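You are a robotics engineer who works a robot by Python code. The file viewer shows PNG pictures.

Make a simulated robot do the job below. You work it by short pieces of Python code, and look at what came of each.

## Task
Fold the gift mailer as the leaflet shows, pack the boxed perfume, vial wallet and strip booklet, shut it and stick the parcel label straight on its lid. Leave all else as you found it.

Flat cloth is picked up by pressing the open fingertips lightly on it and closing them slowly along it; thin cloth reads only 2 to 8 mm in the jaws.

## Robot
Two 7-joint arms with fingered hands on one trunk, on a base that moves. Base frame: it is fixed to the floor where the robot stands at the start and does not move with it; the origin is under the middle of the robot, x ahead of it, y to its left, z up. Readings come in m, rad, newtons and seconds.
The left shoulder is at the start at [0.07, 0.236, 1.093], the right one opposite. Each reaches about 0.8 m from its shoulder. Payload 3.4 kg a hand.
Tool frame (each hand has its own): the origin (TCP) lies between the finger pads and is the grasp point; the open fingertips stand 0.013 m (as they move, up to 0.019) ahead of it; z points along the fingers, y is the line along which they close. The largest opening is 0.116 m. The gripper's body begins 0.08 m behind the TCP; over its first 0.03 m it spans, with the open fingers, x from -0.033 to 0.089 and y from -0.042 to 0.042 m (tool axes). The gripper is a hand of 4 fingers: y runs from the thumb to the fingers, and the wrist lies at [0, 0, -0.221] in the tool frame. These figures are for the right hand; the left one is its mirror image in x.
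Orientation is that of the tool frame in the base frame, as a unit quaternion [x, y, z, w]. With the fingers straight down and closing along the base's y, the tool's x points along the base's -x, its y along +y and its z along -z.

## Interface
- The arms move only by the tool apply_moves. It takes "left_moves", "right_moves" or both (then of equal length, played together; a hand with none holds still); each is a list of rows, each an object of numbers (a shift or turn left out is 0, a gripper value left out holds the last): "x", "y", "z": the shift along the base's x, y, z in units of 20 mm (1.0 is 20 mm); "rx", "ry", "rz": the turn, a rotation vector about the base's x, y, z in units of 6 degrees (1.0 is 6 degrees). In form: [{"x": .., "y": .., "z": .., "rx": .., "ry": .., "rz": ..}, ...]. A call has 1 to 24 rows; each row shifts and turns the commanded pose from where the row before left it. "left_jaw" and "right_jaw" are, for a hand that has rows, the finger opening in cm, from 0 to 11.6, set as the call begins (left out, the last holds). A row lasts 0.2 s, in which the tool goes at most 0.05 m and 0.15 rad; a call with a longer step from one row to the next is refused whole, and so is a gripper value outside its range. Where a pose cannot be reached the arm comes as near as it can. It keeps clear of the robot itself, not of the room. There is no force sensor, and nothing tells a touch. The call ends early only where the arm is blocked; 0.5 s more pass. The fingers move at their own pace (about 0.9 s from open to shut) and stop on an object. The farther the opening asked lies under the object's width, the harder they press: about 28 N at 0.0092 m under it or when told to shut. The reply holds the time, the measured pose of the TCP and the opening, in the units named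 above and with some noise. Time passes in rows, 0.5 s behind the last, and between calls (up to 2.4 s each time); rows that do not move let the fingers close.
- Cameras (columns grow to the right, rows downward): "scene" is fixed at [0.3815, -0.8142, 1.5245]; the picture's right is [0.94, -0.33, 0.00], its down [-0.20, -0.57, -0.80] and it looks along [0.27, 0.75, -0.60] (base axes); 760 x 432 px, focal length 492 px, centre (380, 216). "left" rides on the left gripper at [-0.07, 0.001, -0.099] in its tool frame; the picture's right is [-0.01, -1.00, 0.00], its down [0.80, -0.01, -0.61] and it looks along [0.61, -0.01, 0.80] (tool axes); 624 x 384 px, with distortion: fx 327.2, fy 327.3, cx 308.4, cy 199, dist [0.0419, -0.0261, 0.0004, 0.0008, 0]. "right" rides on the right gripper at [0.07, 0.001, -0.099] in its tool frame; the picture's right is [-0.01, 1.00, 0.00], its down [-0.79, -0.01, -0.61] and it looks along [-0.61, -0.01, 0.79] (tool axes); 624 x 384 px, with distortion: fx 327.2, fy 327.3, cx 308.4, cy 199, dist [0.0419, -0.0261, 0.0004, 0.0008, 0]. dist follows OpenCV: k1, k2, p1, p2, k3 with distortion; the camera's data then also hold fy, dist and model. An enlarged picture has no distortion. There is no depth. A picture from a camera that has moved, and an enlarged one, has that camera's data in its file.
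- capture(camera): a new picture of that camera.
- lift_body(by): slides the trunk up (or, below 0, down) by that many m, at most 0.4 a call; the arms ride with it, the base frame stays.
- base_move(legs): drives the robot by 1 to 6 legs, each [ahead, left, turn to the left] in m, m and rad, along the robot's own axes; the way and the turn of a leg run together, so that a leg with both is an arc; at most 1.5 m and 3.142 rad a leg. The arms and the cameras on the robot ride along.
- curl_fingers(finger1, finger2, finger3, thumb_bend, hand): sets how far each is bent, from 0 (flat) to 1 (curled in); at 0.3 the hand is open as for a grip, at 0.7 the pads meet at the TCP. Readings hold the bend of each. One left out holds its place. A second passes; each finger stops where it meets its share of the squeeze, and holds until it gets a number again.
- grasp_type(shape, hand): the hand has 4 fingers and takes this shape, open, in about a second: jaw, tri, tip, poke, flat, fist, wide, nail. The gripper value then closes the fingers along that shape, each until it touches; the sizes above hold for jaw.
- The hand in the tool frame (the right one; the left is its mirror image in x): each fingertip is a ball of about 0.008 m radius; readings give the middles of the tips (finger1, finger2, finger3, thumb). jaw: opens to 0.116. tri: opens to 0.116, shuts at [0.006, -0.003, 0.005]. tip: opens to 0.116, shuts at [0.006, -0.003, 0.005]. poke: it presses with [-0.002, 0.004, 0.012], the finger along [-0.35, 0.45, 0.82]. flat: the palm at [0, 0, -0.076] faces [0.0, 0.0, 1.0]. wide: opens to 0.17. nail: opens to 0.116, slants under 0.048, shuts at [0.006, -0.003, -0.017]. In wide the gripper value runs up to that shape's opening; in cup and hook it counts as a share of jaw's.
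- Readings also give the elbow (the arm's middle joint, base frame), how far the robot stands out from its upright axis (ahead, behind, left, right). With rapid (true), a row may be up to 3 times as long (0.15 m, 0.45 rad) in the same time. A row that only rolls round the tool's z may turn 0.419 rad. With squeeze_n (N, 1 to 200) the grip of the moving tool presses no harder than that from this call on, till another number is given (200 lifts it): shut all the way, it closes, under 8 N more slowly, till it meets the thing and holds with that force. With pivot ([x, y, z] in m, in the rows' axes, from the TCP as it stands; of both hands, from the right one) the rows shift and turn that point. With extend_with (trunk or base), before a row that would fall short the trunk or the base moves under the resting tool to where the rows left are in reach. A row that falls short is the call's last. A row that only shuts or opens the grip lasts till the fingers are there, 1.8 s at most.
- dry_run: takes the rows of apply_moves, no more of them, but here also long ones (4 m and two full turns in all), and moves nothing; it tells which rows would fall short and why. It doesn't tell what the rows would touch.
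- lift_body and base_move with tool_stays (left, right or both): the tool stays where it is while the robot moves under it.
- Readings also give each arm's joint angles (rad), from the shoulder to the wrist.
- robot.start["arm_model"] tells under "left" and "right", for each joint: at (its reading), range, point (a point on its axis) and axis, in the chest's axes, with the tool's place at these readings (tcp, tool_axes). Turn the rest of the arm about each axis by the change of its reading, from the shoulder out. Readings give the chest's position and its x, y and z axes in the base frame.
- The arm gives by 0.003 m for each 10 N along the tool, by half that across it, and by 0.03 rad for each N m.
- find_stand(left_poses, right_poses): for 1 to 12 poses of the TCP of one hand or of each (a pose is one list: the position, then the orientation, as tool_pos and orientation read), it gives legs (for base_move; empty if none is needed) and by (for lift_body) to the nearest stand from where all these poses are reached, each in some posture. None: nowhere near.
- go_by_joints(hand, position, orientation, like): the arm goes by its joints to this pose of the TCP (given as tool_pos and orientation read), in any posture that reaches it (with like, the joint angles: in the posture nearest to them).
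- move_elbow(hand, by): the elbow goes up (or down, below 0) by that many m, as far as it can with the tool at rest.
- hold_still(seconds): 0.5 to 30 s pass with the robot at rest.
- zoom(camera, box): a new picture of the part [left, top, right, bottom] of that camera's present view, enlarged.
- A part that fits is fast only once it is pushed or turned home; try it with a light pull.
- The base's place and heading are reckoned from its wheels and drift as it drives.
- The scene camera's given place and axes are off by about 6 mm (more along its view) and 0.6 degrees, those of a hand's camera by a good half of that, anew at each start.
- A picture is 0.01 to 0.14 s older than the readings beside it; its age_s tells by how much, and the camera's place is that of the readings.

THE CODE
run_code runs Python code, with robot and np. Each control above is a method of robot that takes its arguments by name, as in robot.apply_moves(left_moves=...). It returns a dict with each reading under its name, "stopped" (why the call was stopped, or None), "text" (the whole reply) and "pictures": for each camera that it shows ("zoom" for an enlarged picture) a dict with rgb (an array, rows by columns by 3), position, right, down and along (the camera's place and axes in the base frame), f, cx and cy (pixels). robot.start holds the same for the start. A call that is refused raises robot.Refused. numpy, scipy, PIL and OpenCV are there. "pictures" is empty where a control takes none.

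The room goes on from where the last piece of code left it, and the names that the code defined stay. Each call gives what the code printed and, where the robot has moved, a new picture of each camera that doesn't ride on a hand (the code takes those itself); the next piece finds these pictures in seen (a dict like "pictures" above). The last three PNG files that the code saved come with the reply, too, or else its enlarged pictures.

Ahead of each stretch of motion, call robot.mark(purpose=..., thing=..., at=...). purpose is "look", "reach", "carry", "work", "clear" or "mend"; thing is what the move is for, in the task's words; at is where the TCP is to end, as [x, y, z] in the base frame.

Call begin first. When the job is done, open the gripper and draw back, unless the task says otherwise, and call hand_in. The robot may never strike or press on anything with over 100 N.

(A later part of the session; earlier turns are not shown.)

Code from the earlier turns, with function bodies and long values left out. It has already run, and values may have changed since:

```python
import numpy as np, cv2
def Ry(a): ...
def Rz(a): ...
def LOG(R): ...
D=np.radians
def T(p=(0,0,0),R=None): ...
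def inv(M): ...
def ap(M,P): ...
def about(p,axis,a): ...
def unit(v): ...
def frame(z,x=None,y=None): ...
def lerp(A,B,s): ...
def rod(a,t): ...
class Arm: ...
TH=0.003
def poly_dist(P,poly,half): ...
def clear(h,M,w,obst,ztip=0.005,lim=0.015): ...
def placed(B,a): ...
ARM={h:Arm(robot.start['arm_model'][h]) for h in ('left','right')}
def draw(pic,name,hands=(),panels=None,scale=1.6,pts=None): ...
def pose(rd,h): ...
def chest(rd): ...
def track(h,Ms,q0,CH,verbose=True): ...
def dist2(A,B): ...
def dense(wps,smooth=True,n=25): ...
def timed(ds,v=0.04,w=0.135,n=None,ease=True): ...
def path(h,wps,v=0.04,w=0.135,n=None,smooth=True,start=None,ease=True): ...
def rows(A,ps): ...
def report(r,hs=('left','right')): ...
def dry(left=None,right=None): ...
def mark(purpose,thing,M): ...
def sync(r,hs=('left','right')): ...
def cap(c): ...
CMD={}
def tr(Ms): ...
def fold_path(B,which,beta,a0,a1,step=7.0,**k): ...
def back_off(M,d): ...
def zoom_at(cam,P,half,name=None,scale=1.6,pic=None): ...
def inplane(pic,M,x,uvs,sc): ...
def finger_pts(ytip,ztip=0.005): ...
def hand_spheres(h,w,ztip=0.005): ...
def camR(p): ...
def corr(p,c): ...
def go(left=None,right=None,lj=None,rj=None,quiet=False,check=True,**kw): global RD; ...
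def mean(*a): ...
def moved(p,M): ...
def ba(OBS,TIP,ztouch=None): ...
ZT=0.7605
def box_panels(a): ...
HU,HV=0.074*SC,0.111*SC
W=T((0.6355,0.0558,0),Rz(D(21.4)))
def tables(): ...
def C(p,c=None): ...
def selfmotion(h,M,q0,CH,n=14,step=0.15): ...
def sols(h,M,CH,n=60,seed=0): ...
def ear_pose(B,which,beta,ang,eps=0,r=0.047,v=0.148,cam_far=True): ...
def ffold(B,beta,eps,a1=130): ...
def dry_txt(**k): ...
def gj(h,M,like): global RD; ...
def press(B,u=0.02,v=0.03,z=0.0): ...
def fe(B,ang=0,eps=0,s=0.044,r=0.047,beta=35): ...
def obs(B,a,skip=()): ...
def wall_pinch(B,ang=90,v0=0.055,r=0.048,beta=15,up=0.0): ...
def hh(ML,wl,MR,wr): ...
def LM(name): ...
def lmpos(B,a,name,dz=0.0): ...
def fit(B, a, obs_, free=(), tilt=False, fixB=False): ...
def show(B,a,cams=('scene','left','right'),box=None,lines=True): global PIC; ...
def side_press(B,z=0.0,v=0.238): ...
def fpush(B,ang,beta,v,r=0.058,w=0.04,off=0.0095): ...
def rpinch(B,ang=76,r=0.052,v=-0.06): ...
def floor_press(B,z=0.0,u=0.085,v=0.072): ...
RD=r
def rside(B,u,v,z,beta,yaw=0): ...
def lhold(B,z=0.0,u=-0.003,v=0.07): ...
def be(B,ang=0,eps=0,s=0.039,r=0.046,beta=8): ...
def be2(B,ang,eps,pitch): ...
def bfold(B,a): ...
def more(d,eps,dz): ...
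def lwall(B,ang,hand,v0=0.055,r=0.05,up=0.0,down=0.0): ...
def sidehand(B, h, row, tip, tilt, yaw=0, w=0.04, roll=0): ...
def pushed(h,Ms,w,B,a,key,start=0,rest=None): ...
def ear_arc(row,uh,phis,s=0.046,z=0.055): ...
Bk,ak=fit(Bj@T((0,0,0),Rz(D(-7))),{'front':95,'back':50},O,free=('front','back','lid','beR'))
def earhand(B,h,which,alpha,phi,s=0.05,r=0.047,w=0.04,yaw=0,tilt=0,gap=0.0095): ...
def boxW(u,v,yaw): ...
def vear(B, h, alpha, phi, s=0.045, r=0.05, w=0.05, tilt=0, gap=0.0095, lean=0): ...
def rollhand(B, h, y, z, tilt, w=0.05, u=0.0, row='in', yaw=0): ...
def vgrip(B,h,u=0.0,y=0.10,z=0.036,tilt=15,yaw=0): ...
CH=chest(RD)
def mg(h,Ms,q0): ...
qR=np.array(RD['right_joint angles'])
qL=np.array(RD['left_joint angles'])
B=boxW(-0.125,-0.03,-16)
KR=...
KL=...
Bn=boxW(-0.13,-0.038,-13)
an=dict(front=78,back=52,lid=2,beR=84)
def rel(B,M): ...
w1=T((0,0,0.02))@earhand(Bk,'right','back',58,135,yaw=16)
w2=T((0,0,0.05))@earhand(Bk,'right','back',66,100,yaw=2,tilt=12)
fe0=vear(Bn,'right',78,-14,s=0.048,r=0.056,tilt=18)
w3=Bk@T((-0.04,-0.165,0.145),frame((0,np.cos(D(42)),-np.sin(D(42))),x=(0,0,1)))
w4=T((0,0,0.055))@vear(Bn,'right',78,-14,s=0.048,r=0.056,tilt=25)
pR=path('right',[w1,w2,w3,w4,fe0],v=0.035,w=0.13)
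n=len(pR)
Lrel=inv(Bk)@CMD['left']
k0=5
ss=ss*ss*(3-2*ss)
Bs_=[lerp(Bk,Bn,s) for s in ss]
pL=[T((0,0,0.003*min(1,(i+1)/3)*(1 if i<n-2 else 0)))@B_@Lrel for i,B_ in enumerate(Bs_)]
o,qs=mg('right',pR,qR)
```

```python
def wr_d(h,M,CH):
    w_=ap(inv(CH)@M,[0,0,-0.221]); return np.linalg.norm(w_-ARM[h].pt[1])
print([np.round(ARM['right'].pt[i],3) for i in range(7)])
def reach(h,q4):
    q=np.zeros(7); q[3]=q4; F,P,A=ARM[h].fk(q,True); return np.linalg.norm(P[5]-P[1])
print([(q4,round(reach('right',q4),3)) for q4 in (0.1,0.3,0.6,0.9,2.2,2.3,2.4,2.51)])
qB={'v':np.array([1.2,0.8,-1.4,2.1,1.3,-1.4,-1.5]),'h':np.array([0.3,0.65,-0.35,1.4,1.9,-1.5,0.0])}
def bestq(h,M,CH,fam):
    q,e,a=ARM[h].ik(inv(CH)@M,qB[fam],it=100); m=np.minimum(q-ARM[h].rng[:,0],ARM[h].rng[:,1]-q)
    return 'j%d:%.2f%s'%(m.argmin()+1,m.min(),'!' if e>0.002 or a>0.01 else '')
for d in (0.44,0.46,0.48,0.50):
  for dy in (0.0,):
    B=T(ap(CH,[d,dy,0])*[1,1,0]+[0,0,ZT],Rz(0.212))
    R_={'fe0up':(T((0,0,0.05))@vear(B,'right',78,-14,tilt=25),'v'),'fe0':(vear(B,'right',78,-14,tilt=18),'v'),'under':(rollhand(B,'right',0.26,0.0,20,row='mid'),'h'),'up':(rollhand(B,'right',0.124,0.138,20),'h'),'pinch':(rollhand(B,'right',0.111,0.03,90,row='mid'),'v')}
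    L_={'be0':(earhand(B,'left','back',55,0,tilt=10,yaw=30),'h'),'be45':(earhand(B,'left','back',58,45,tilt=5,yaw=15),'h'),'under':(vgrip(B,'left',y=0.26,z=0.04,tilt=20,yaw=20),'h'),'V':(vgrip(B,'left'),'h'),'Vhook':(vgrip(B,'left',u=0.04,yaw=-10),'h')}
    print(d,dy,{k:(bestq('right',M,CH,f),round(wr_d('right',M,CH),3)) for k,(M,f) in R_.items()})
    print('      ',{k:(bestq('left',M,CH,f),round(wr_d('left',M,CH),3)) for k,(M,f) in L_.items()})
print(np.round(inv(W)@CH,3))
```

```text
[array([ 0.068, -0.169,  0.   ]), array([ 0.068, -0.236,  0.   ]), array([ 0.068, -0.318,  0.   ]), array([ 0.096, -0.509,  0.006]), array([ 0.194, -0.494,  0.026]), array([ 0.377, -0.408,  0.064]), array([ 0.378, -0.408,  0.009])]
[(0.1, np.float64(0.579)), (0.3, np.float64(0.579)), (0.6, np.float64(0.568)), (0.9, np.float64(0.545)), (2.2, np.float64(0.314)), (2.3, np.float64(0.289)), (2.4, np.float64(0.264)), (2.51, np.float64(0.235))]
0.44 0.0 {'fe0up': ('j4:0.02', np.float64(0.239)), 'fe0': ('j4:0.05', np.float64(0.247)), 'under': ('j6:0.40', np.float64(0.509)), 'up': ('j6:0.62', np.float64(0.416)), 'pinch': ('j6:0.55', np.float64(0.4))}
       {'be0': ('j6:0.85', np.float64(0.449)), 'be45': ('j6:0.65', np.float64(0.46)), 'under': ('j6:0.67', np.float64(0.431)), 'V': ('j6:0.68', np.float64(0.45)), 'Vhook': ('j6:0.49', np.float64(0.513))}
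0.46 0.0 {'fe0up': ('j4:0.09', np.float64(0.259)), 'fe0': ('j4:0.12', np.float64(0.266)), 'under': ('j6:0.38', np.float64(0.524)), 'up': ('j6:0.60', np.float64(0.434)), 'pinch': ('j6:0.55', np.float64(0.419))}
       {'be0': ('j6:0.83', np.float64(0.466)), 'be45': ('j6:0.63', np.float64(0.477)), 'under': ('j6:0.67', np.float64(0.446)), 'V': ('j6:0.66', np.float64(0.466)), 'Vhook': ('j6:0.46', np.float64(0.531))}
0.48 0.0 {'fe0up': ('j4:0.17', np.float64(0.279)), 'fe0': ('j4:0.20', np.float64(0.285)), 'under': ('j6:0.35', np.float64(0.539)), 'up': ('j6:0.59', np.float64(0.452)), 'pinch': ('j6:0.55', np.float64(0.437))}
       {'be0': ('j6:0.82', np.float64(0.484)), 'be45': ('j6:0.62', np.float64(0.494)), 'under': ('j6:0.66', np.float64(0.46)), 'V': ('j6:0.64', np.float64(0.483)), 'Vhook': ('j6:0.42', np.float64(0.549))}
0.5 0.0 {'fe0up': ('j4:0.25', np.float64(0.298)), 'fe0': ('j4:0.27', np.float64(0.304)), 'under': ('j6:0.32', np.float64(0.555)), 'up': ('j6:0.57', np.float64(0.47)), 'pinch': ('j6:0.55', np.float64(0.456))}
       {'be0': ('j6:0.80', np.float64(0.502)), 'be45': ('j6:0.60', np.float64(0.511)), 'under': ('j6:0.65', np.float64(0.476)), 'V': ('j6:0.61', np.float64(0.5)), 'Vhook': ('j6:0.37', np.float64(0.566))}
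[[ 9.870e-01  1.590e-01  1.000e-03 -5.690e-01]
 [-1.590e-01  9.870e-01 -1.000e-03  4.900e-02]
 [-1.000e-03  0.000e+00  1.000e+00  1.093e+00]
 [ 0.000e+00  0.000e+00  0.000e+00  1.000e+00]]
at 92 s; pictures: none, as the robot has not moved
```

```python
Bn=boxW(-0.108,-0.028,-13)
w1=T((0,0,0.012))@earhand(Bk,'right','back',58,132,yaw=12)
w2=T((0,0,0.04))@earhand(Bk,'right','back',66,98,yaw=-10,tilt=8)
fe0=vear(Bn,'right',78,-14,s=0.048,r=0.056,tilt=18)
w3=Bn@T((-0.055,-0.17,0.135),frame((0,np.cos(D(35)),-np.sin(D(35))),x=(0,0,1)))
w4=T((0,0,0.05))@vear(Bn,'right',78,-14,s=0.048,r=0.056,tilt=28)
pR=path('right',[w1,w2,w3,w4,fe0],v=0.035,w=0.13); n=len(pR); print(n)
k0=4
ss=np.clip((np.arange(1,n+1)-k0)/(n-k0-4),0,1); ss=ss*ss*(3-2*ss)
Bs_=[lerp(Bk,Bn,s) for s in ss]
pL=[T((0,0,0.003*min(1,(i+1)/3)*(1 if i<n-2 else 0)))@B_@Lrel for i,B_ in enumerate(Bs_)]
for M,B_,ML in zip(pR,Bs_,pL): print(rel(B_,M),round(wr_d('right',M,CH),3),clear('right',M,0.05,obs(B_,an)),hh(ML,0.003,M,0.05)[0])
print(dry_txt(left=pL,right=pR))
o,qs=mg('right',pR,qR); print(o); print(np.round(qs[-1],2))
```

```text
39
[ 0.056 -0.063  0.074] z[ 0.36  0.9  -0.25] 0.294 [('beR', 'f-1+1_1', -10)] 92
[ 0.046 -0.074  0.083] z[ 0.27  0.95 -0.17] 0.298 [('beR', 'f+1+1_1', -10)] 96
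[ 0.038 -0.086  0.092] z[ 0.17  0.98 -0.11] 0.306 [('beR', 'f-1+1_1', -9)] 104
[ 0.031 -0.098  0.101] z[ 0.06  1.   -0.06] 0.317 [('beR', 'f-1+1_1', -8)] 117
[ 0.025 -0.11   0.108] z[-0.06  1.   -0.04] 0.329 [('beR', 'f-1+1_2', -8)] 131
[ 0.022 -0.121  0.115] z[-0.18  0.98 -0.05] 0.341 [('beR', 'f-1+1_2', -6)] 139
[ 0.024 -0.131  0.12 ] z[-0.26  0.96 -0.1 ] 0.349 [('beR', 'f-1+1_2', -1)] 149
[ 0.028 -0.139  0.124] z[-0.31  0.93 -0.18] 0.354 [('beR', 'f-1+1_2', 4)] 157
[ 0.034 -0.146  0.128] z[-0.33  0.9  -0.28] 0.356 [('beR', 'f-1+1_2', 13)] 164
[ 0.039 -0.153  0.131] z[-0.33  0.87 -0.37] 0.356 [] 170
[ 0.043 -0.159  0.133] z[-0.31  0.83 -0.47] 0.355 [] 176
[ 0.045 -0.165  0.135] z[-0.27  0.78 -0.56] 0.35 [] 181
[ 0.04  -0.17   0.135] z[-0.21  0.75 -0.63] 0.337 [] 183
[ 0.032 -0.174  0.135] z[-0.18  0.73 -0.66] 0.328 [] 185
[ 0.023 -0.177  0.134] z[-0.15  0.71 -0.68] 0.321 [] 188
[ 0.014 -0.179  0.134] z[-0.13  0.71 -0.7 ] 0.315 [] 181
[ 0.005 -0.181  0.133] z[-0.12  0.7  -0.7 ] 0.311 [] 175
[-0.004 -0.183  0.133] z[-0.1   0.7  -0.71] 0.308 [] 170
[-0.013 -0.184  0.132] z[-0.09  0.69 -0.72] 0.305 [] 165
[-0.023 -0.185  0.132] z[-0.08  0.69 -0.72] 0.302 [] 161
[-0.032 -0.185  0.131] z[-0.07  0.69 -0.72] 0.3 [] 158
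[-0.041 -0.185  0.131] z[-0.07  0.68 -0.73] 0.298 [] 156
[-0.05  -0.185  0.13 ] z[-0.06  0.68 -0.73] 0.296 [] 155
[-0.058 -0.185  0.129] z[-0.05  0.68 -0.73] 0.295 [] 155
[-0.067 -0.184  0.129] z[-0.05  0.67 -0.74] 0.293 [] 155
[-0.075 -0.183  0.128] z[-0.05  0.67 -0.74] 0.292 [] 151
[-0.083 -0.182  0.127] z[-0.04  0.66 -0.75] 0.29 [] 148
[-0.09  -0.181  0.126] z[-0.04  0.65 -0.76] 0.288 [] 147
[-0.097 -0.18   0.125] z[-0.04  0.64 -0.76] 0.286 [] 145
[-0.104 -0.179  0.124] z[-0.04  0.63 -0.77] 0.284 [] 145
[-0.11  -0.177  0.123] z[-0.04  0.62 -0.78] 0.281 [] 145
[-0.116 -0.176  0.121] z[-0.04  0.61 -0.79] 0.278 [] 146
[-0.122 -0.176  0.119] z[-0.04  0.59 -0.8 ] 0.274 [] 149
[-0.127 -0.175  0.117] z[-0.04  0.57 -0.82] 0.27 [] 153
[-0.131 -0.175  0.114] z[-0.03  0.55 -0.83] 0.264 [] 158
[-0.136 -0.175  0.109] z[-0.03  0.53 -0.85] 0.258 [] 163
[-0.139 -0.175  0.101] z[-0.01  0.49 -0.87] 0.25 [] 162
[-0.14  -0.176  0.072] z[ 0.    0.38 -0.92] 0.25 [('feR', 'f-1-1_2', 8)] 171
[-0.14  -0.176  0.051] z[ 0.    0.31 -0.95] 0.254 [('feR', 'f-1-1_1', 0)] 166
every row is in reach
['j4:0.23', 'j4:0.25', 'j4:0.28', 'j4:0.32', 'j4:0.37', 'j7:0.31', 'j7:0.16', 'j7:0.03', 'j7:0.00', 'j7:0.00', 'j7:0.00', 'j7:0.00', 'j7:0.00', 'j7:0.00', 'j7:0.00', 'j7:0.00', 'j7:0.00', 'j7:0.00', 'j7:0.10', 'j7:0.22', 'j4:0.26', 'j4:0.25', 'j4:0.24', 'j4:0.23', 'j4:0.23', 'j4:0.22', 'j4:0.22', 'j4:0.21', 'j4:0.20', 'j4:0.19', 'j4:0.18', 'j4:0.17', 'j4:0.15', 'j4:0.13', 'j4:0.11', 'j4:0.09', 'j4:0.06', 'j4:0.06', 'j4:0.07']
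[ 0.88  1.32 -1.15  2.44 -1.74  1.24  1.14]
at 92 s; pictures: scene
```

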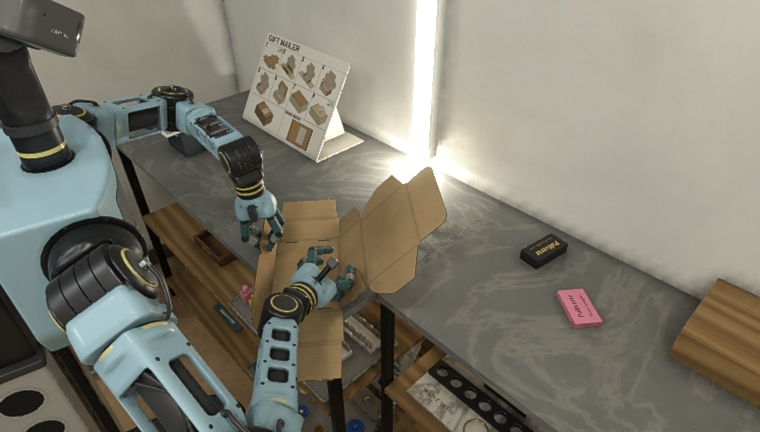

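```python
def sh(B,p,tilt,roll,h='right',yaw=0):
    # hand from its own side; roll 0: camera up, 90: camera toward the robot, 180: camera down/outward
    sd=1 if h=='left' else -1; b=D(tilt)
    R=Rz(D(yaw))@frame((0,-sd*np.cos(b),-np.sin(b)),x=(0,0,-sd) if tilt<80 else (0,1,0))@Rz(D(sd*roll))
    return B@T(p,R)
for hh_ in ('right','left'):
    X=sh(np.eye(4),(0,0,0),30,90,hh_); print(hh_,'cam dir',np.round(X[:3,0]*(1 if hh_=='right' else -1),2))
fe0=vear(Bn,'right',78,-14,s=0.048,r=0.054,tilt=28)
w3=sh(Bn,(-0.01,-0.165,0.14),22,20)
w3b=sh(Bn,(-0.085,-0.185,0.135),42,100)
w4=T((0,0,0.045))@vear(Bn,'right',78,-16,s=0.048,r=0.054,tilt=34)
pR=path('right',[w1,w2],v=0.03,w=0.14,ease=False); n1=len(pR)
pR=path('right',[w1,w2,w3,w3b,w4,fe0],v=0.03,w=0.24); n=len(pR); print(n1,n)
k0=3
ss=np.clip((np.arange(1,n+1)-k0)/(n-k0-4),0,1); ss=ss*ss*(3-2*ss)
Bs_=[lerp(Bk,Bn,s) for s in ss]
pL=[T((0,0,0.003*min(1,(i+1)/3)*(1 if i<n-2 else 0)))@B_@Lrel for i,B_ in enumerate(Bs_)]
for M,B_,ML in zip(pR,Bs_,pL): print(rel(B_,M),round(wr_d('right',M,CH),3),clear('right',M,0.05,obs(B_,an)),hh(ML,0.003,M,0.05)[0])
print(dry_txt(left=pL,right=pR))
o,qs=mg('right',pR,qR); print(o); print(np.round(qs,2))
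```

```text
right cam dir [-1.  0.  0.]
left cam dir [-1. -0.  0.]
6 22
[ 0.052 -0.067  0.077] z[ 0.32  0.92 -0.22] 0.295 [('beR', 'f-1+1_1', -8)] 93
[ 0.038 -0.086  0.093] z[ 0.16  0.98 -0.1 ] 0.307 [('beR', 'f-1+1_1', -9)] 105
[ 0.027 -0.109  0.107] z[-0.05  1.   -0.06] 0.325 [('beR', 'f-1+1_2', -8)] 130
[ 0.023 -0.127  0.118] z[-0.23  0.97 -0.06] 0.348 [('beR', 'f-1+1_2', -4)] 145
[ 0.039 -0.134  0.127] z[-0.31  0.94 -0.12] 0.37 [('beR', 'f-1+1_2', 3)] 159
[ 0.061 -0.138  0.134] z[-0.32  0.92 -0.22] 0.388 [] 172
[ 0.078 -0.144  0.139] z[-0.29  0.9  -0.32] 0.402 [] 186
[ 0.076 -0.154  0.14 ] z[-0.26  0.88 -0.4 ] 0.403 [] 194
[ 0.06  -0.165  0.14 ] z[-0.24  0.85 -0.47] 0.395 [] 199
[ 0.038 -0.175  0.139] z[-0.2   0.83 -0.52] 0.381 [] 187
[ 0.013 -0.183  0.138] z[-0.16  0.8  -0.57] 0.365 [] 177
[-0.014 -0.189  0.137] z[-0.12  0.78 -0.61] 0.347 [] 169
[-0.04  -0.191  0.136] z[-0.08  0.76 -0.65] 0.329 [] 166
[-0.064 -0.19   0.135] z[-0.05  0.74 -0.67] 0.314 [] 161
[-0.084 -0.187  0.133] z[-0.04  0.73 -0.69] 0.304 [] 154
[-0.102 -0.183  0.13 ] z[-0.04  0.72 -0.7 ] 0.296 [] 151
[-0.116 -0.18   0.126] z[-0.04  0.7  -0.71] 0.288 [] 151
[-0.126 -0.177  0.12 ] z[-0.05  0.68 -0.73] 0.281 [] 155
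[-0.135 -0.175  0.111] z[-0.05  0.64 -0.76] 0.271 [] 163
[-0.141 -0.174  0.092] z[-0.01  0.57 -0.82] 0.255 [] 164
[-0.14  -0.175  0.063] z[ 0.    0.51 -0.86] 0.257 [('feR', 'f-1-1_2', 6)] 174
[-0.139 -0.175  0.045] z[ 0.    0.47 -0.88] 0.261 [('feR', 'f-1-1_1', 0)] 177
every row is in reach
['j4:0.23', 'j4:0.28', 'j4:0.36', 'j7:0.24', 'j7:0.20', 'j7:0.21', 'j7:0.25', 'j7:0.33', 'j7:0.43', 'j7:0.55', 'j4:0.53', 'j4:0.45', 'j4:0.37', 'j4:0.31', 'j4:0.27', 'j4:0.24', 'j4:0.21', 'j4:0.18', 'j4:0.14', 'j4:0.08', 'j4:0.08', 'j4:0.10']
[[ 0.62  1.21 -1.39  2.28  2.21  0.37  0.87]
 [ 0.5   1.31 -1.27  2.23  1.12  0.31  1.88]
 [ 0.89  1.39 -1.64  2.16  0.5   0.51  2.5 ]
 [ 1.08  1.4  -1.74  2.06  0.17  0.71  2.76]
 [ 1.23  1.37 -1.78  1.96 -0.01  0.82  2.8 ]
 [ 1.36  1.33 -1.81  1.88 -0.15  0.88  2.79]
 [ 1.44  1.3  -1.8   1.81 -0.28  0.91  2.75]
 [ 1.43  1.3  -1.73  1.81 -0.42  0.93  2.67]
 [ 1.37  1.33 -1.62  1.85 -0.55  0.96  2.57]
 [ 1.29  1.37 -1.5   1.91 -0.67  0.98  2.46]
 [ 1.2   1.41 -1.39  1.98 -0.77  0.99  2.32]
 [ 1.11  1.46 -1.28  2.06 -0.85  0.98  2.17]
 [ 1.01  1.5  -1.18  2.14 -0.9   0.97  2.  ]
 [ 0.94  1.54 -1.1   2.2  -0.95  0.96  1.82]
 [ 0.87  1.56 -1.04  2.24 -0.97  0.96  1.61]
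 [ 0.81  1.57 -0.99  2.27 -0.98  0.96  1.4 ]
 [ 0.77  1.58 -0.95  2.3  -1.01  0.96  1.2 ]
 [ 0.73  1.58 -0.92  2.33 -1.06  0.97  1.01]
 [ 0.69  1.57 -0.9   2.37 -1.14  0.97  0.86]
 [ 0.65  1.55 -0.89  2.44 -1.34  0.96  0.8 ]
 [ 0.61  1.48 -0.92  2.43 -1.53  1.    0.89]
 [ 0.61  1.43 -0.96  2.41 -1.62  1.02  0.93]]
at 92 s; pictures: scene
```

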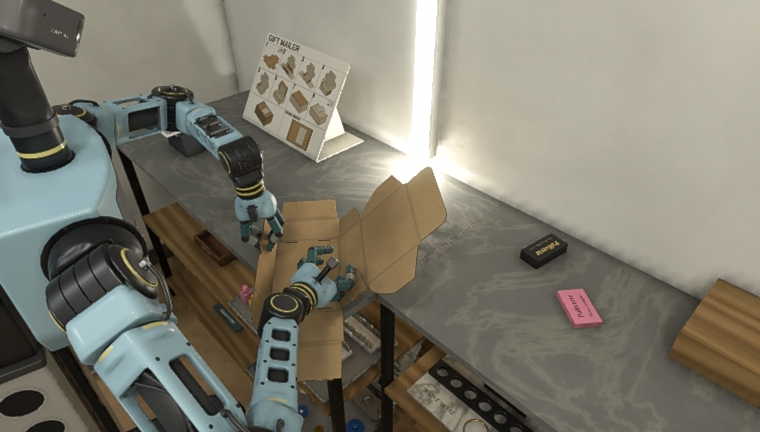

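```python
w1=T((0,0,0.008))@earhand(Bk,'right','back',57,137,yaw=17)
w2=T((0,0,0.03))@earhand(Bk,'right','back',61,104,yaw=4,tilt=2)
w2b=T((0,0,0.05))@earhand(Bk,'right','back',68,78,yaw=-8,tilt=14)
pR=path('right',[w1,w2,w2b],v=0.025,w=0.12); print(len(pR))
for M in pR: print(rel(Bk,M),round(wr_d('right',M,CH),3),clear('right',M,0.04,obs(Bk,an)))
mark('clear','gift mailer: right back ear',pR[-1])
go(right=pR)
show(Bk,an,box=[230,160,470,400])
```

```text
8
[ 0.056 -0.062  0.073] z[ 0.36  0.9  -0.25] 0.293 [('beR', 'f-1+1_1', -9)]
[ 0.046 -0.072  0.082] z[ 0.29  0.94 -0.19] 0.295 [('beR', 'f-1+1_1', -8)]
[ 0.038 -0.085  0.092] z[ 0.2   0.97 -0.13] 0.298 [('beR', 'f-1+1_1', -8)]
[ 0.032 -0.101  0.104] z[ 0.11  0.99 -0.08] 0.304 [('beR', 'f-1+1_1', -9)]
[ 0.027 -0.117  0.114] z[ 0.01  1.   -0.07] 0.308 [('beR', 'f-1+1_2', -6)]
[ 0.025 -0.128  0.12 ] z[-0.08  0.99 -0.1 ] 0.314 [('beR', 'f-1+1_2', 3)]
[ 0.024 -0.137  0.123] z[-0.17  0.98 -0.14] 0.321 [('beR', 'f-1+1_2', 10)]
[ 0.024 -0.14   0.124] z[-0.22  0.96 -0.17] 0.326 [('beR', 'f-1+1_2', 12)]
right pos [ 0.4799 -0.1585  0.8845] err mm [-0.7 -0.7  0.1] deg [-0.1 -0.1 -0. ] w 0.0391 q [-0.39  0.97  0.03  2.17  2.23 -0.89  0.53]
t 94.4 stopped None chest z 1.0934
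at 94 s; pictures: scene, v_scene.png, v_left.png, v_right.png
```

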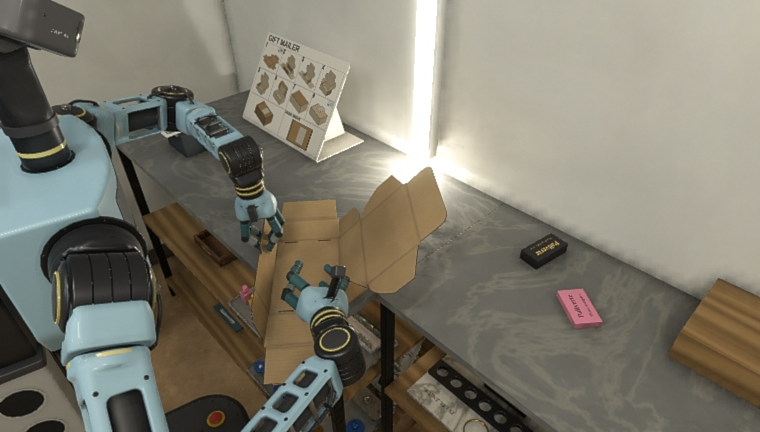

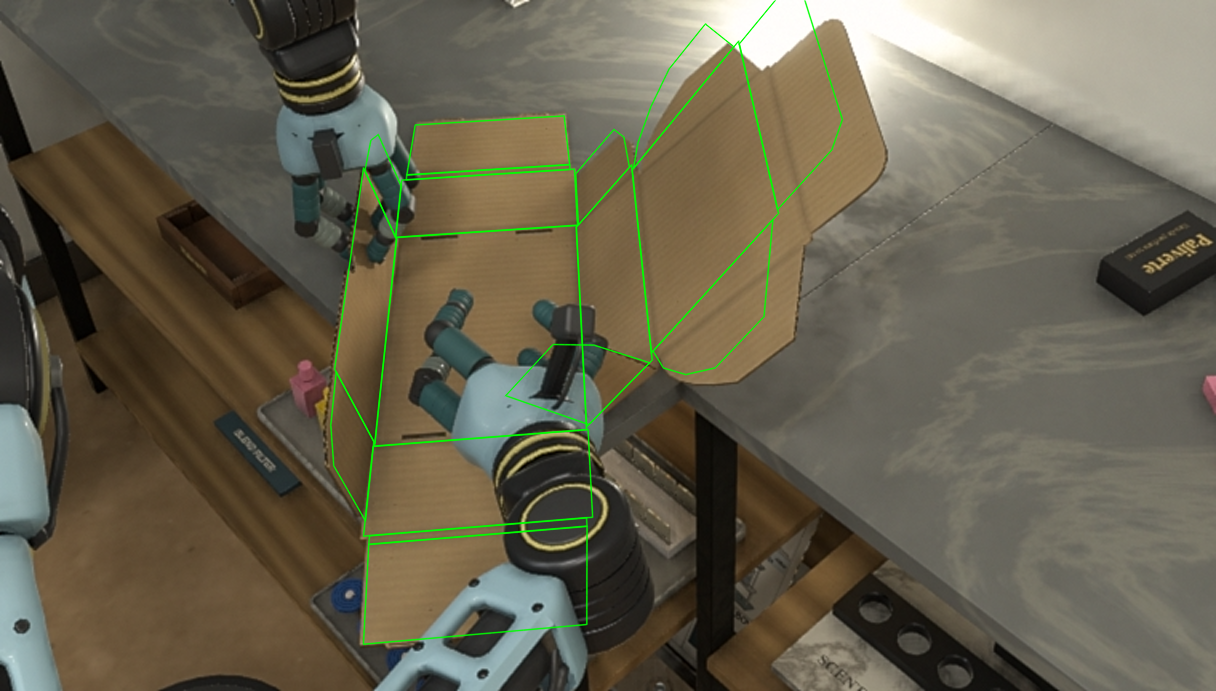

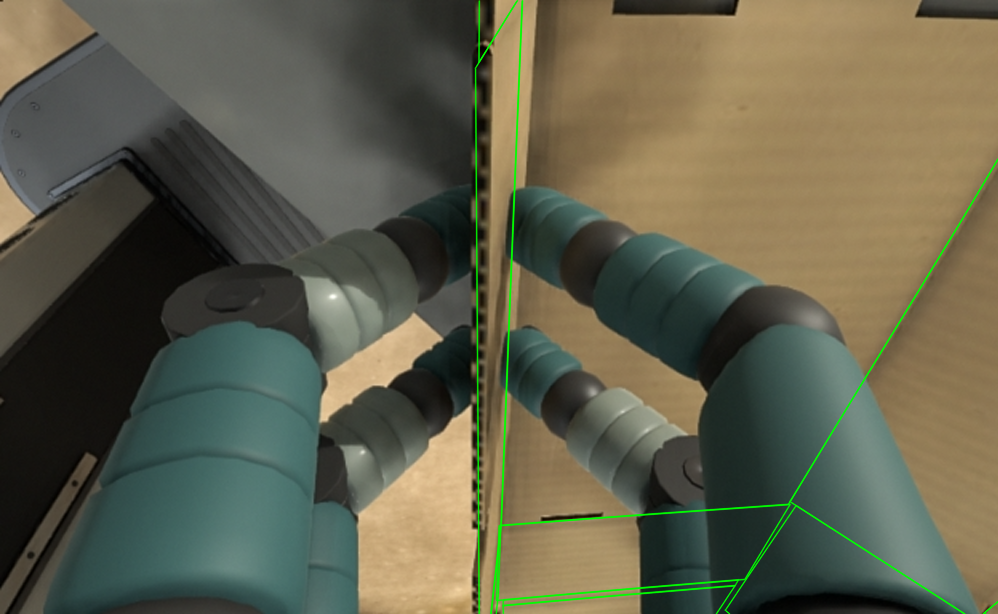

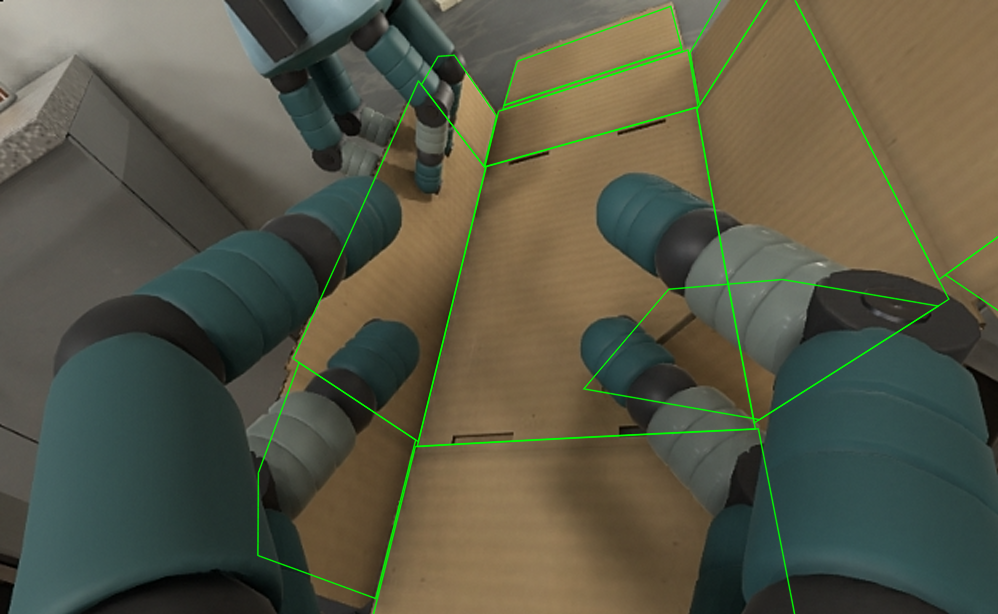

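```python
an=dict(front=78,back=45,lid=1,beR=85)
qR=np.array(RD['right_joint angles'])
w3=sh(Bn,(-0.045,-0.165,0.14),24,35,yaw=-4)
w3b=sh(Bn,(-0.095,-0.185,0.13),42,110)
fe0=vear(Bn,'right',78,-14,s=0.048,r=0.054,tilt=28)
w4=T((0,0,0.045))@vear(Bn,'right',78,-18,s=0.048,r=0.054,tilt=36)
pR=path('right',[w3,w3b,w4],v=0.03,w=0.22); n=len(pR); print(n)
ss=np.arange(1,n+1)/(n-1); ss=np.clip(ss,0,1); ss=ss*ss*(3-2*ss)
Bs_=[lerp(Bk,Bn,s) for s in ss]
pL=[T((0,0,0.003*min(1,(i+1)/2)*(1 if i<n-1 else 0)))@B_@Lrel for i,B_ in enumerate(Bs_)]
for M,B_,ML in zip(pR,Bs_,pL): print(rel(B_,M),round(wr_d('right',M,CH),3),clear('right',M,0.05,obs(B_,an)),hh(ML,0.003,M,0.05)[0])
print(dry_txt(left=pL,right=pR))
o,qs=mg('right',pR,qR); print(o); print(np.round(qs[-1],2))
```

```text
18
[ 0.032 -0.141  0.127] z[-0.23  0.95 -0.2 ] 0.331 [('beR', 'f-1+1_2', 11)] 157
[ 0.042 -0.143  0.131] z[-0.24  0.94 -0.25] 0.34 [('beR', 'f-1+1_2', 15)] 163
[ 0.048 -0.147  0.135] z[-0.24  0.92 -0.3 ] 0.348 [] 170
[ 0.051 -0.151  0.138] z[-0.23  0.91 -0.35] 0.354 [] 177
[ 0.048 -0.158  0.14 ] z[-0.21  0.9  -0.39] 0.356 [] 184
[ 0.039 -0.165  0.14 ] z[-0.19  0.88 -0.44] 0.355 [] 186
[ 0.025 -0.173  0.139] z[-0.17  0.86 -0.48] 0.351 [] 179
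[ 0.008 -0.181  0.138] z[-0.15  0.84 -0.52] 0.345 [] 174
[-0.011 -0.187  0.136] z[-0.13  0.82 -0.56] 0.336 [] 170
[-0.031 -0.191  0.134] z[-0.11  0.79 -0.6 ] 0.327 [] 169
[-0.051 -0.193  0.132] z[-0.08  0.76 -0.64] 0.316 [] 166
[-0.07  -0.191  0.129] z[-0.06  0.73 -0.68] 0.305 [] 160
[-0.088 -0.189  0.125] z[-0.04  0.71 -0.7 ] 0.294 [] 157
[-0.104 -0.185  0.118] z[-0.03  0.68 -0.73] 0.285 [] 154
[-0.117 -0.182  0.11 ] z[-0.01  0.66 -0.75] 0.276 [] 156
[-0.129 -0.178  0.101] z[-0.01  0.63 -0.77] 0.267 [] 162
[-0.138 -0.175  0.093] z[-0.   0.6 -0.8] 0.259 [] 168
[-0.142 -0.173  0.087] z[ 0.    0.59 -0.81] 0.254 [] 163
every row is in reach
['j4:0.39', 'j4:0.42', 'j4:0.46', 'j4:0.48', 'j4:0.49', 'j4:0.49', 'j4:0.47', 'j4:0.44', 'j4:0.41', 'j4:0.37', 'j4:0.32', 'j4:0.28', 'j4:0.23', 'j4:0.20', 'j4:0.16', 'j4:0.13', 'j4:0.09', 'j4:0.07']
[-0.24  1.29  0.03  2.44  1.65 -1.17 -2.33]
at 94 s; pictures: scene
```

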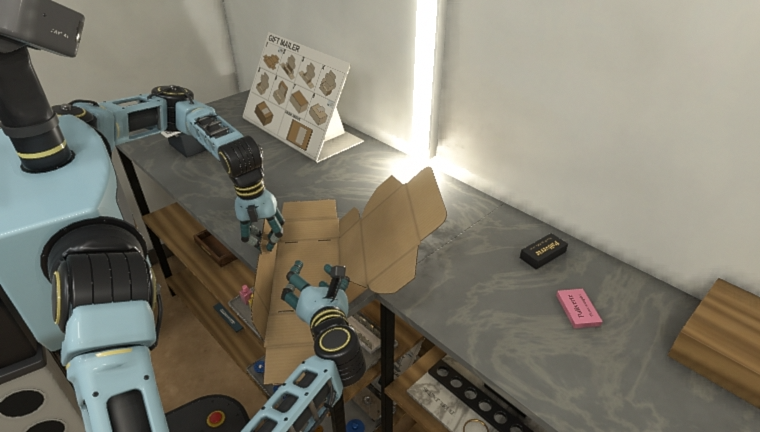

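```python
mark('reach','gift mailer: right front ear',pR[-1])
go(left=pL,right=pR,rj=0.05,rapid=True)
show(Bn,an,box=[230,160,470,400])
```

```text
left pos [0.4542 0.0329 0.8143] err mm [ 1.8 -0.6  3.3] deg [ 0.3 -0.  -0.2] w 0.0023 q [ 1.27  0.56 -1.48  2.05  1.23 -1.61 -1.75]
right pos [ 0.4295 -0.1988  0.8487] err mm [-0.2  2.8  1. ] deg [-0.2  0.3  0.2] w 0.0491 q [-0.2   1.02  0.06  2.45  1.52 -1.42 -2.32]
t 98.7 stopped None chest z 1.0943
at 99 s; pictures: scene, v_scene.png, v_left.png, v_right.png
```

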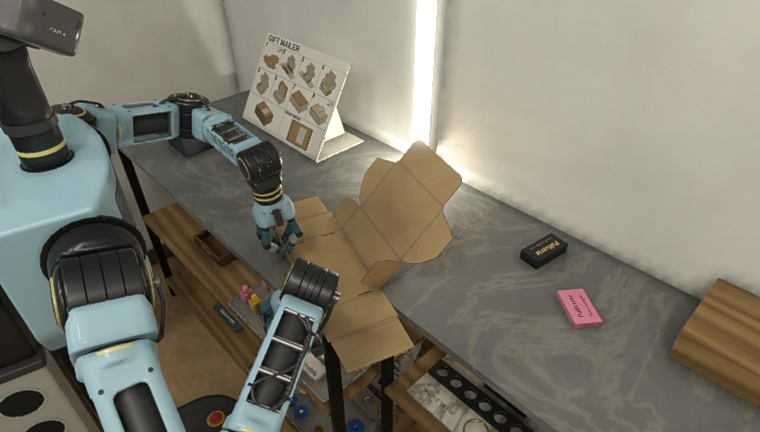

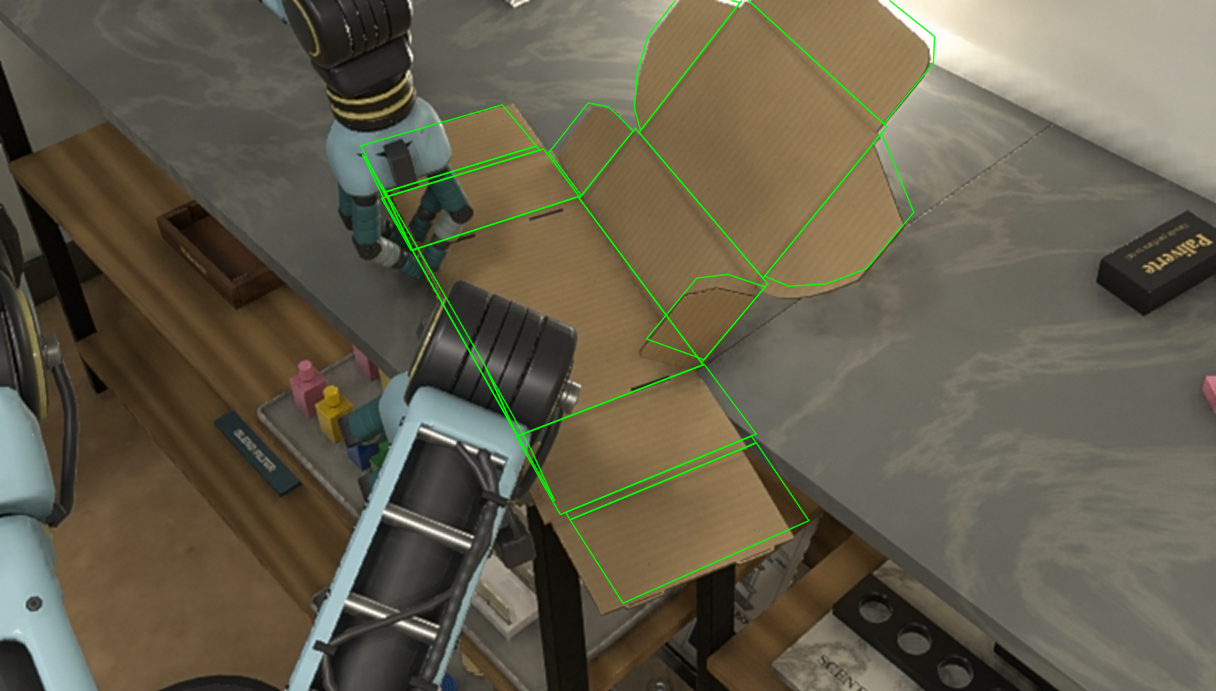

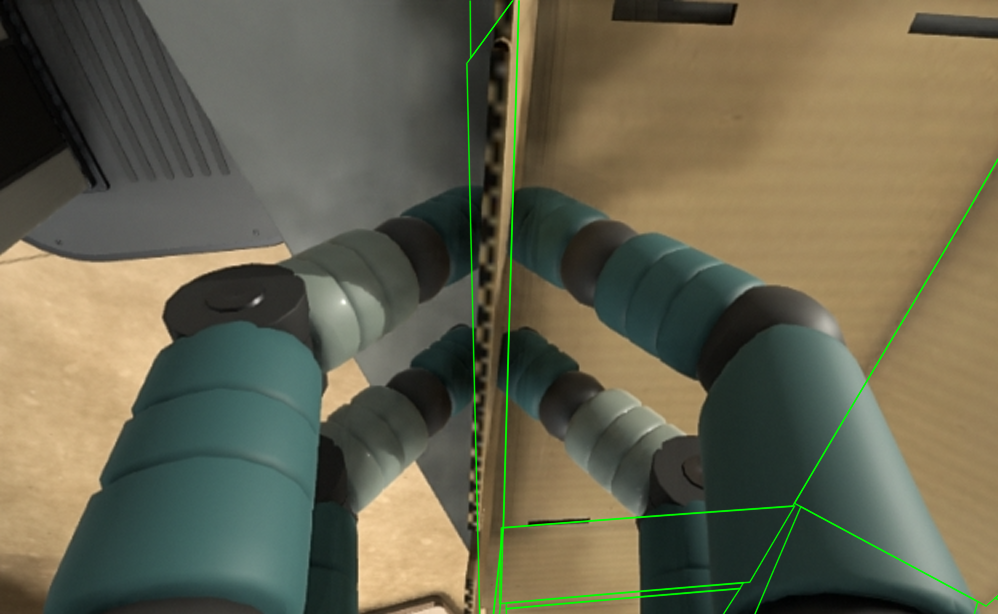

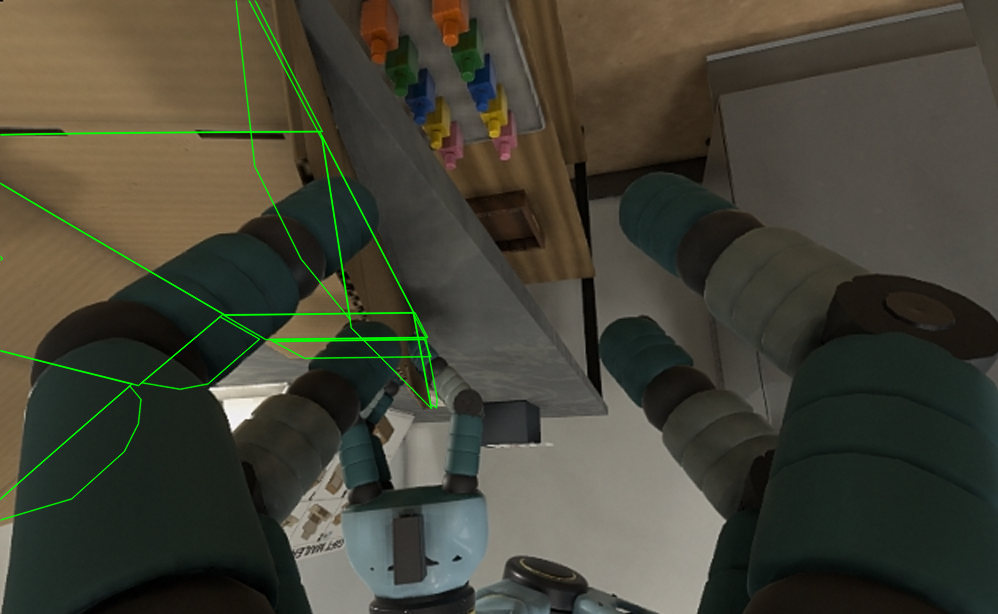

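```python
S,L_,R_=PIC['scene'],PIC['left'],PIC['right']
O=[(S,1.6,'slotBL',(546,215)),(S,1.6,'slotBR',(648,383)),(S,1.6,'inBL',(512,103)),(S,1.6,'inBR',(792,536)),(S,1.6,'inFR',(603,612)),(S,1.6,'lidTopR',(878,131)),(S,1.6,'beAR',(684,293)),(S,1.6,'beBR',(714,288)),(S,1.6,'beLowR',(640,352)),
   (R_,1.6,'slotFR',(241,134)),(L_,1.6,'slotFL',(675,13)),(L_,1.6,'slotFR',(559,522)),(L_,1.6,'frontTopL',(505,45))]
Bo,ao=fit(Bn,an,O,free=('front','back','beR','inR'))
for c in ('scene','right'): draw(PIC[c],'v_%s.png'%c,panels=placed(Bo,ao))
print(rel(Bo,pose(RD,'right')),rel(Bo,pose(RD,'left')), clear('right',pose(RD,'right'),0.05,obs(Bo,ao)))
```

```text
box W [-0.1114 -0.0307  0.7605] yaw -15.5 tilt [0. 0.] {'front': 78.9, 'back': 48.8, 'lid': 1.0, 'beR': 81.3, 'inR': -0.9}
resid mm {'slotBL': 1.1, 'slotBR': 2.3, 'inBL': 2.0, 'inBR': 1.4, 'inFR': 1.0, 'lidTopR': 1.9, 'beAR': 0.8, 'beBR': 2.5, 'beLowR': 0.8, 'slotFR': 1.0, 'slotFL': 1.4, 'frontTopL': 2.0}
[-0.132 -0.173  0.088] z[-0.03  0.59 -0.81] [-0.084  0.055  0.054] z[ 0.09  0.01 -1.  ] [('feR', 'f+1-1_2', 8)]
at 99 s; pictures: v_scene.png, v_right.png
```

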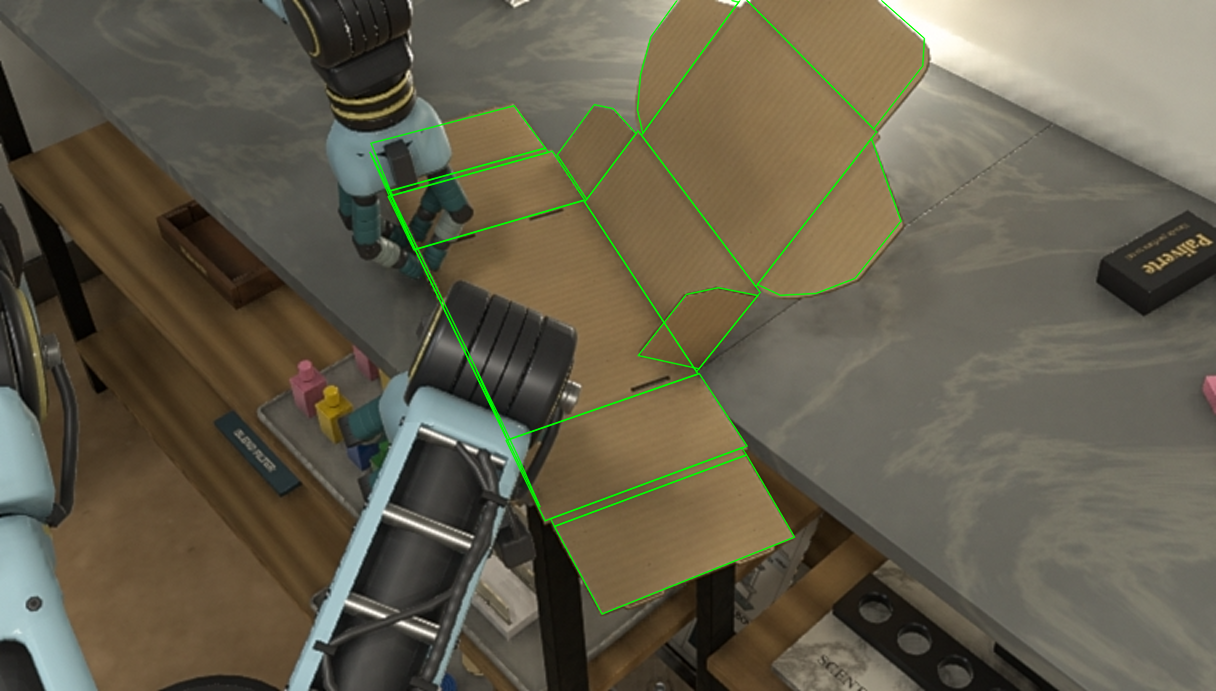

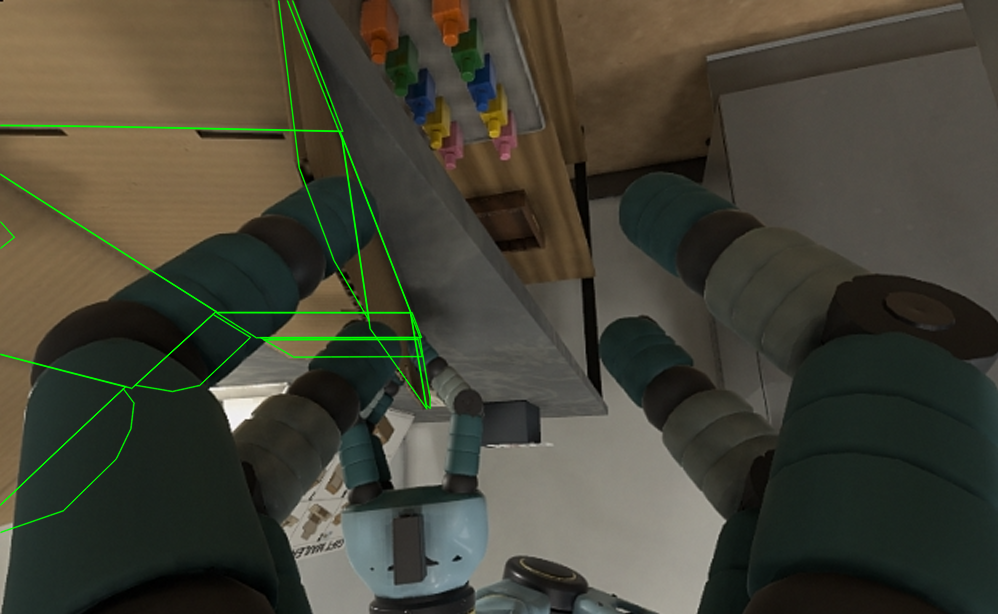

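```python
seq=[(-17,.048,.060,35),(-8,.048,.056,33),(15,.048,.056,30),(50,.048,.055,25),(90,.047,.052,18),(128,.048,.049,12),(156,.052,.047,8)]
wp=[vear(Bo,'right',79,ph,s=s,r=r,tilt=t) for ph,s,r,t in seq]
pR=path('right',wp,v=0.02,w=0.12); print(len(pR))
angs=pushed('right',pR,0.05,Bo,ao,'feR')
for M,an_ in zip(pR,angs): print(rel(Bo,M),round(wr_d('right',M,CH),3),an_,clear('right',M,0.05,obs(Bo,dict(ao,feR=an_))),hh(CMD['left'],0.003,M,0.05)[0])
print(dry_txt(right=pR))
```

```text
11
[-0.136 -0.175  0.077] z[-0.02  0.59 -0.81] 0.252 0 [('feR', 'f+1-1_2', 8)] 166
[-0.141 -0.174  0.059] z[-0.01  0.58 -0.81] 0.251 0 [('feR', 'f-1-1_2', 7)] 173
[-0.134 -0.177  0.047] z[ 0.    0.54 -0.84] 0.256 4 [('feR', 'f-1-1_1', 0)] 177
[-0.116 -0.18   0.052] z[ 0.    0.5  -0.86] 0.269 20 [('feR', 'f-1-1_1', 0)] 181
[-0.099 -0.176  0.056] z[ 0.    0.46 -0.89] 0.282 38 [('feR', 'f-1-1_2', 0)] 175
[-0.084 -0.165  0.059] z[-0.    0.4  -0.92] 0.294 58 [('feR', 'f-1-1_2', 1)] 164
[-0.074 -0.15   0.06 ] z[ 0.    0.34 -0.94] 0.306 80 [('feR', 'f-1-1_2', 1)] 143
[-0.071 -0.132  0.06 ] z[-0.    0.28 -0.96] 0.314 102 [('front', 'f-1+1_2', 8), ('feR', 'f-1-1_2', 0)] 117
[-0.073 -0.113  0.059] z[ 0.    0.22 -0.98] 0.321 124 [('front', 'f-1+1_2', 11), ('feR', 'f-1-1_2', 0)] 92
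[-0.08  -0.097  0.057] z[-0.    0.17 -0.99] 0.325 144 [('feR', 'f-1-1_2', 0)] 69
[-0.087 -0.088  0.056] z[ 0.    0.14 -0.99] 0.326 156 [('feR', 'f-1-1_2', 0)] 57
every row is in reach
at 99 s; pictures: scene
```

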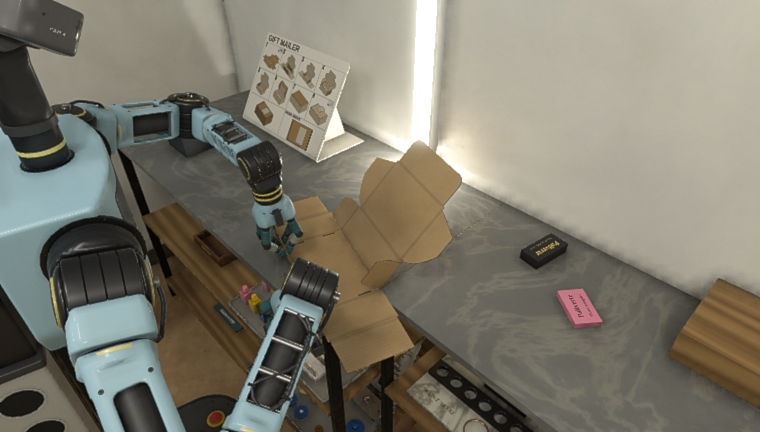

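```python
wp=[vear(Bo,'right',79,ph,s=s,r=r,tilt=t,w=0.058) for ph,s,r,t in seq]
pR=path('right',wp,v=0.02,w=0.12)
mark('work','gift mailer: right front ear',pR[-1])
go(right=pR,rj=0.058)
ao.update(feR=156)
show(Bo,ao,box=[230,160,470,400])
```

```text
right pos [ 0.4629 -0.1105  0.8162] err mm [ 1.8 -0.2  0.1] deg [ 0.2 -0.3 -0.3] w 0.0586 q [ 0.76  0.63 -0.95  2.18  1.09 -1.82 -1.78]
t 101.6 stopped None chest z 1.0941
at 102 s; pictures: scene, v_scene.png, v_left.png, v_right.png
```

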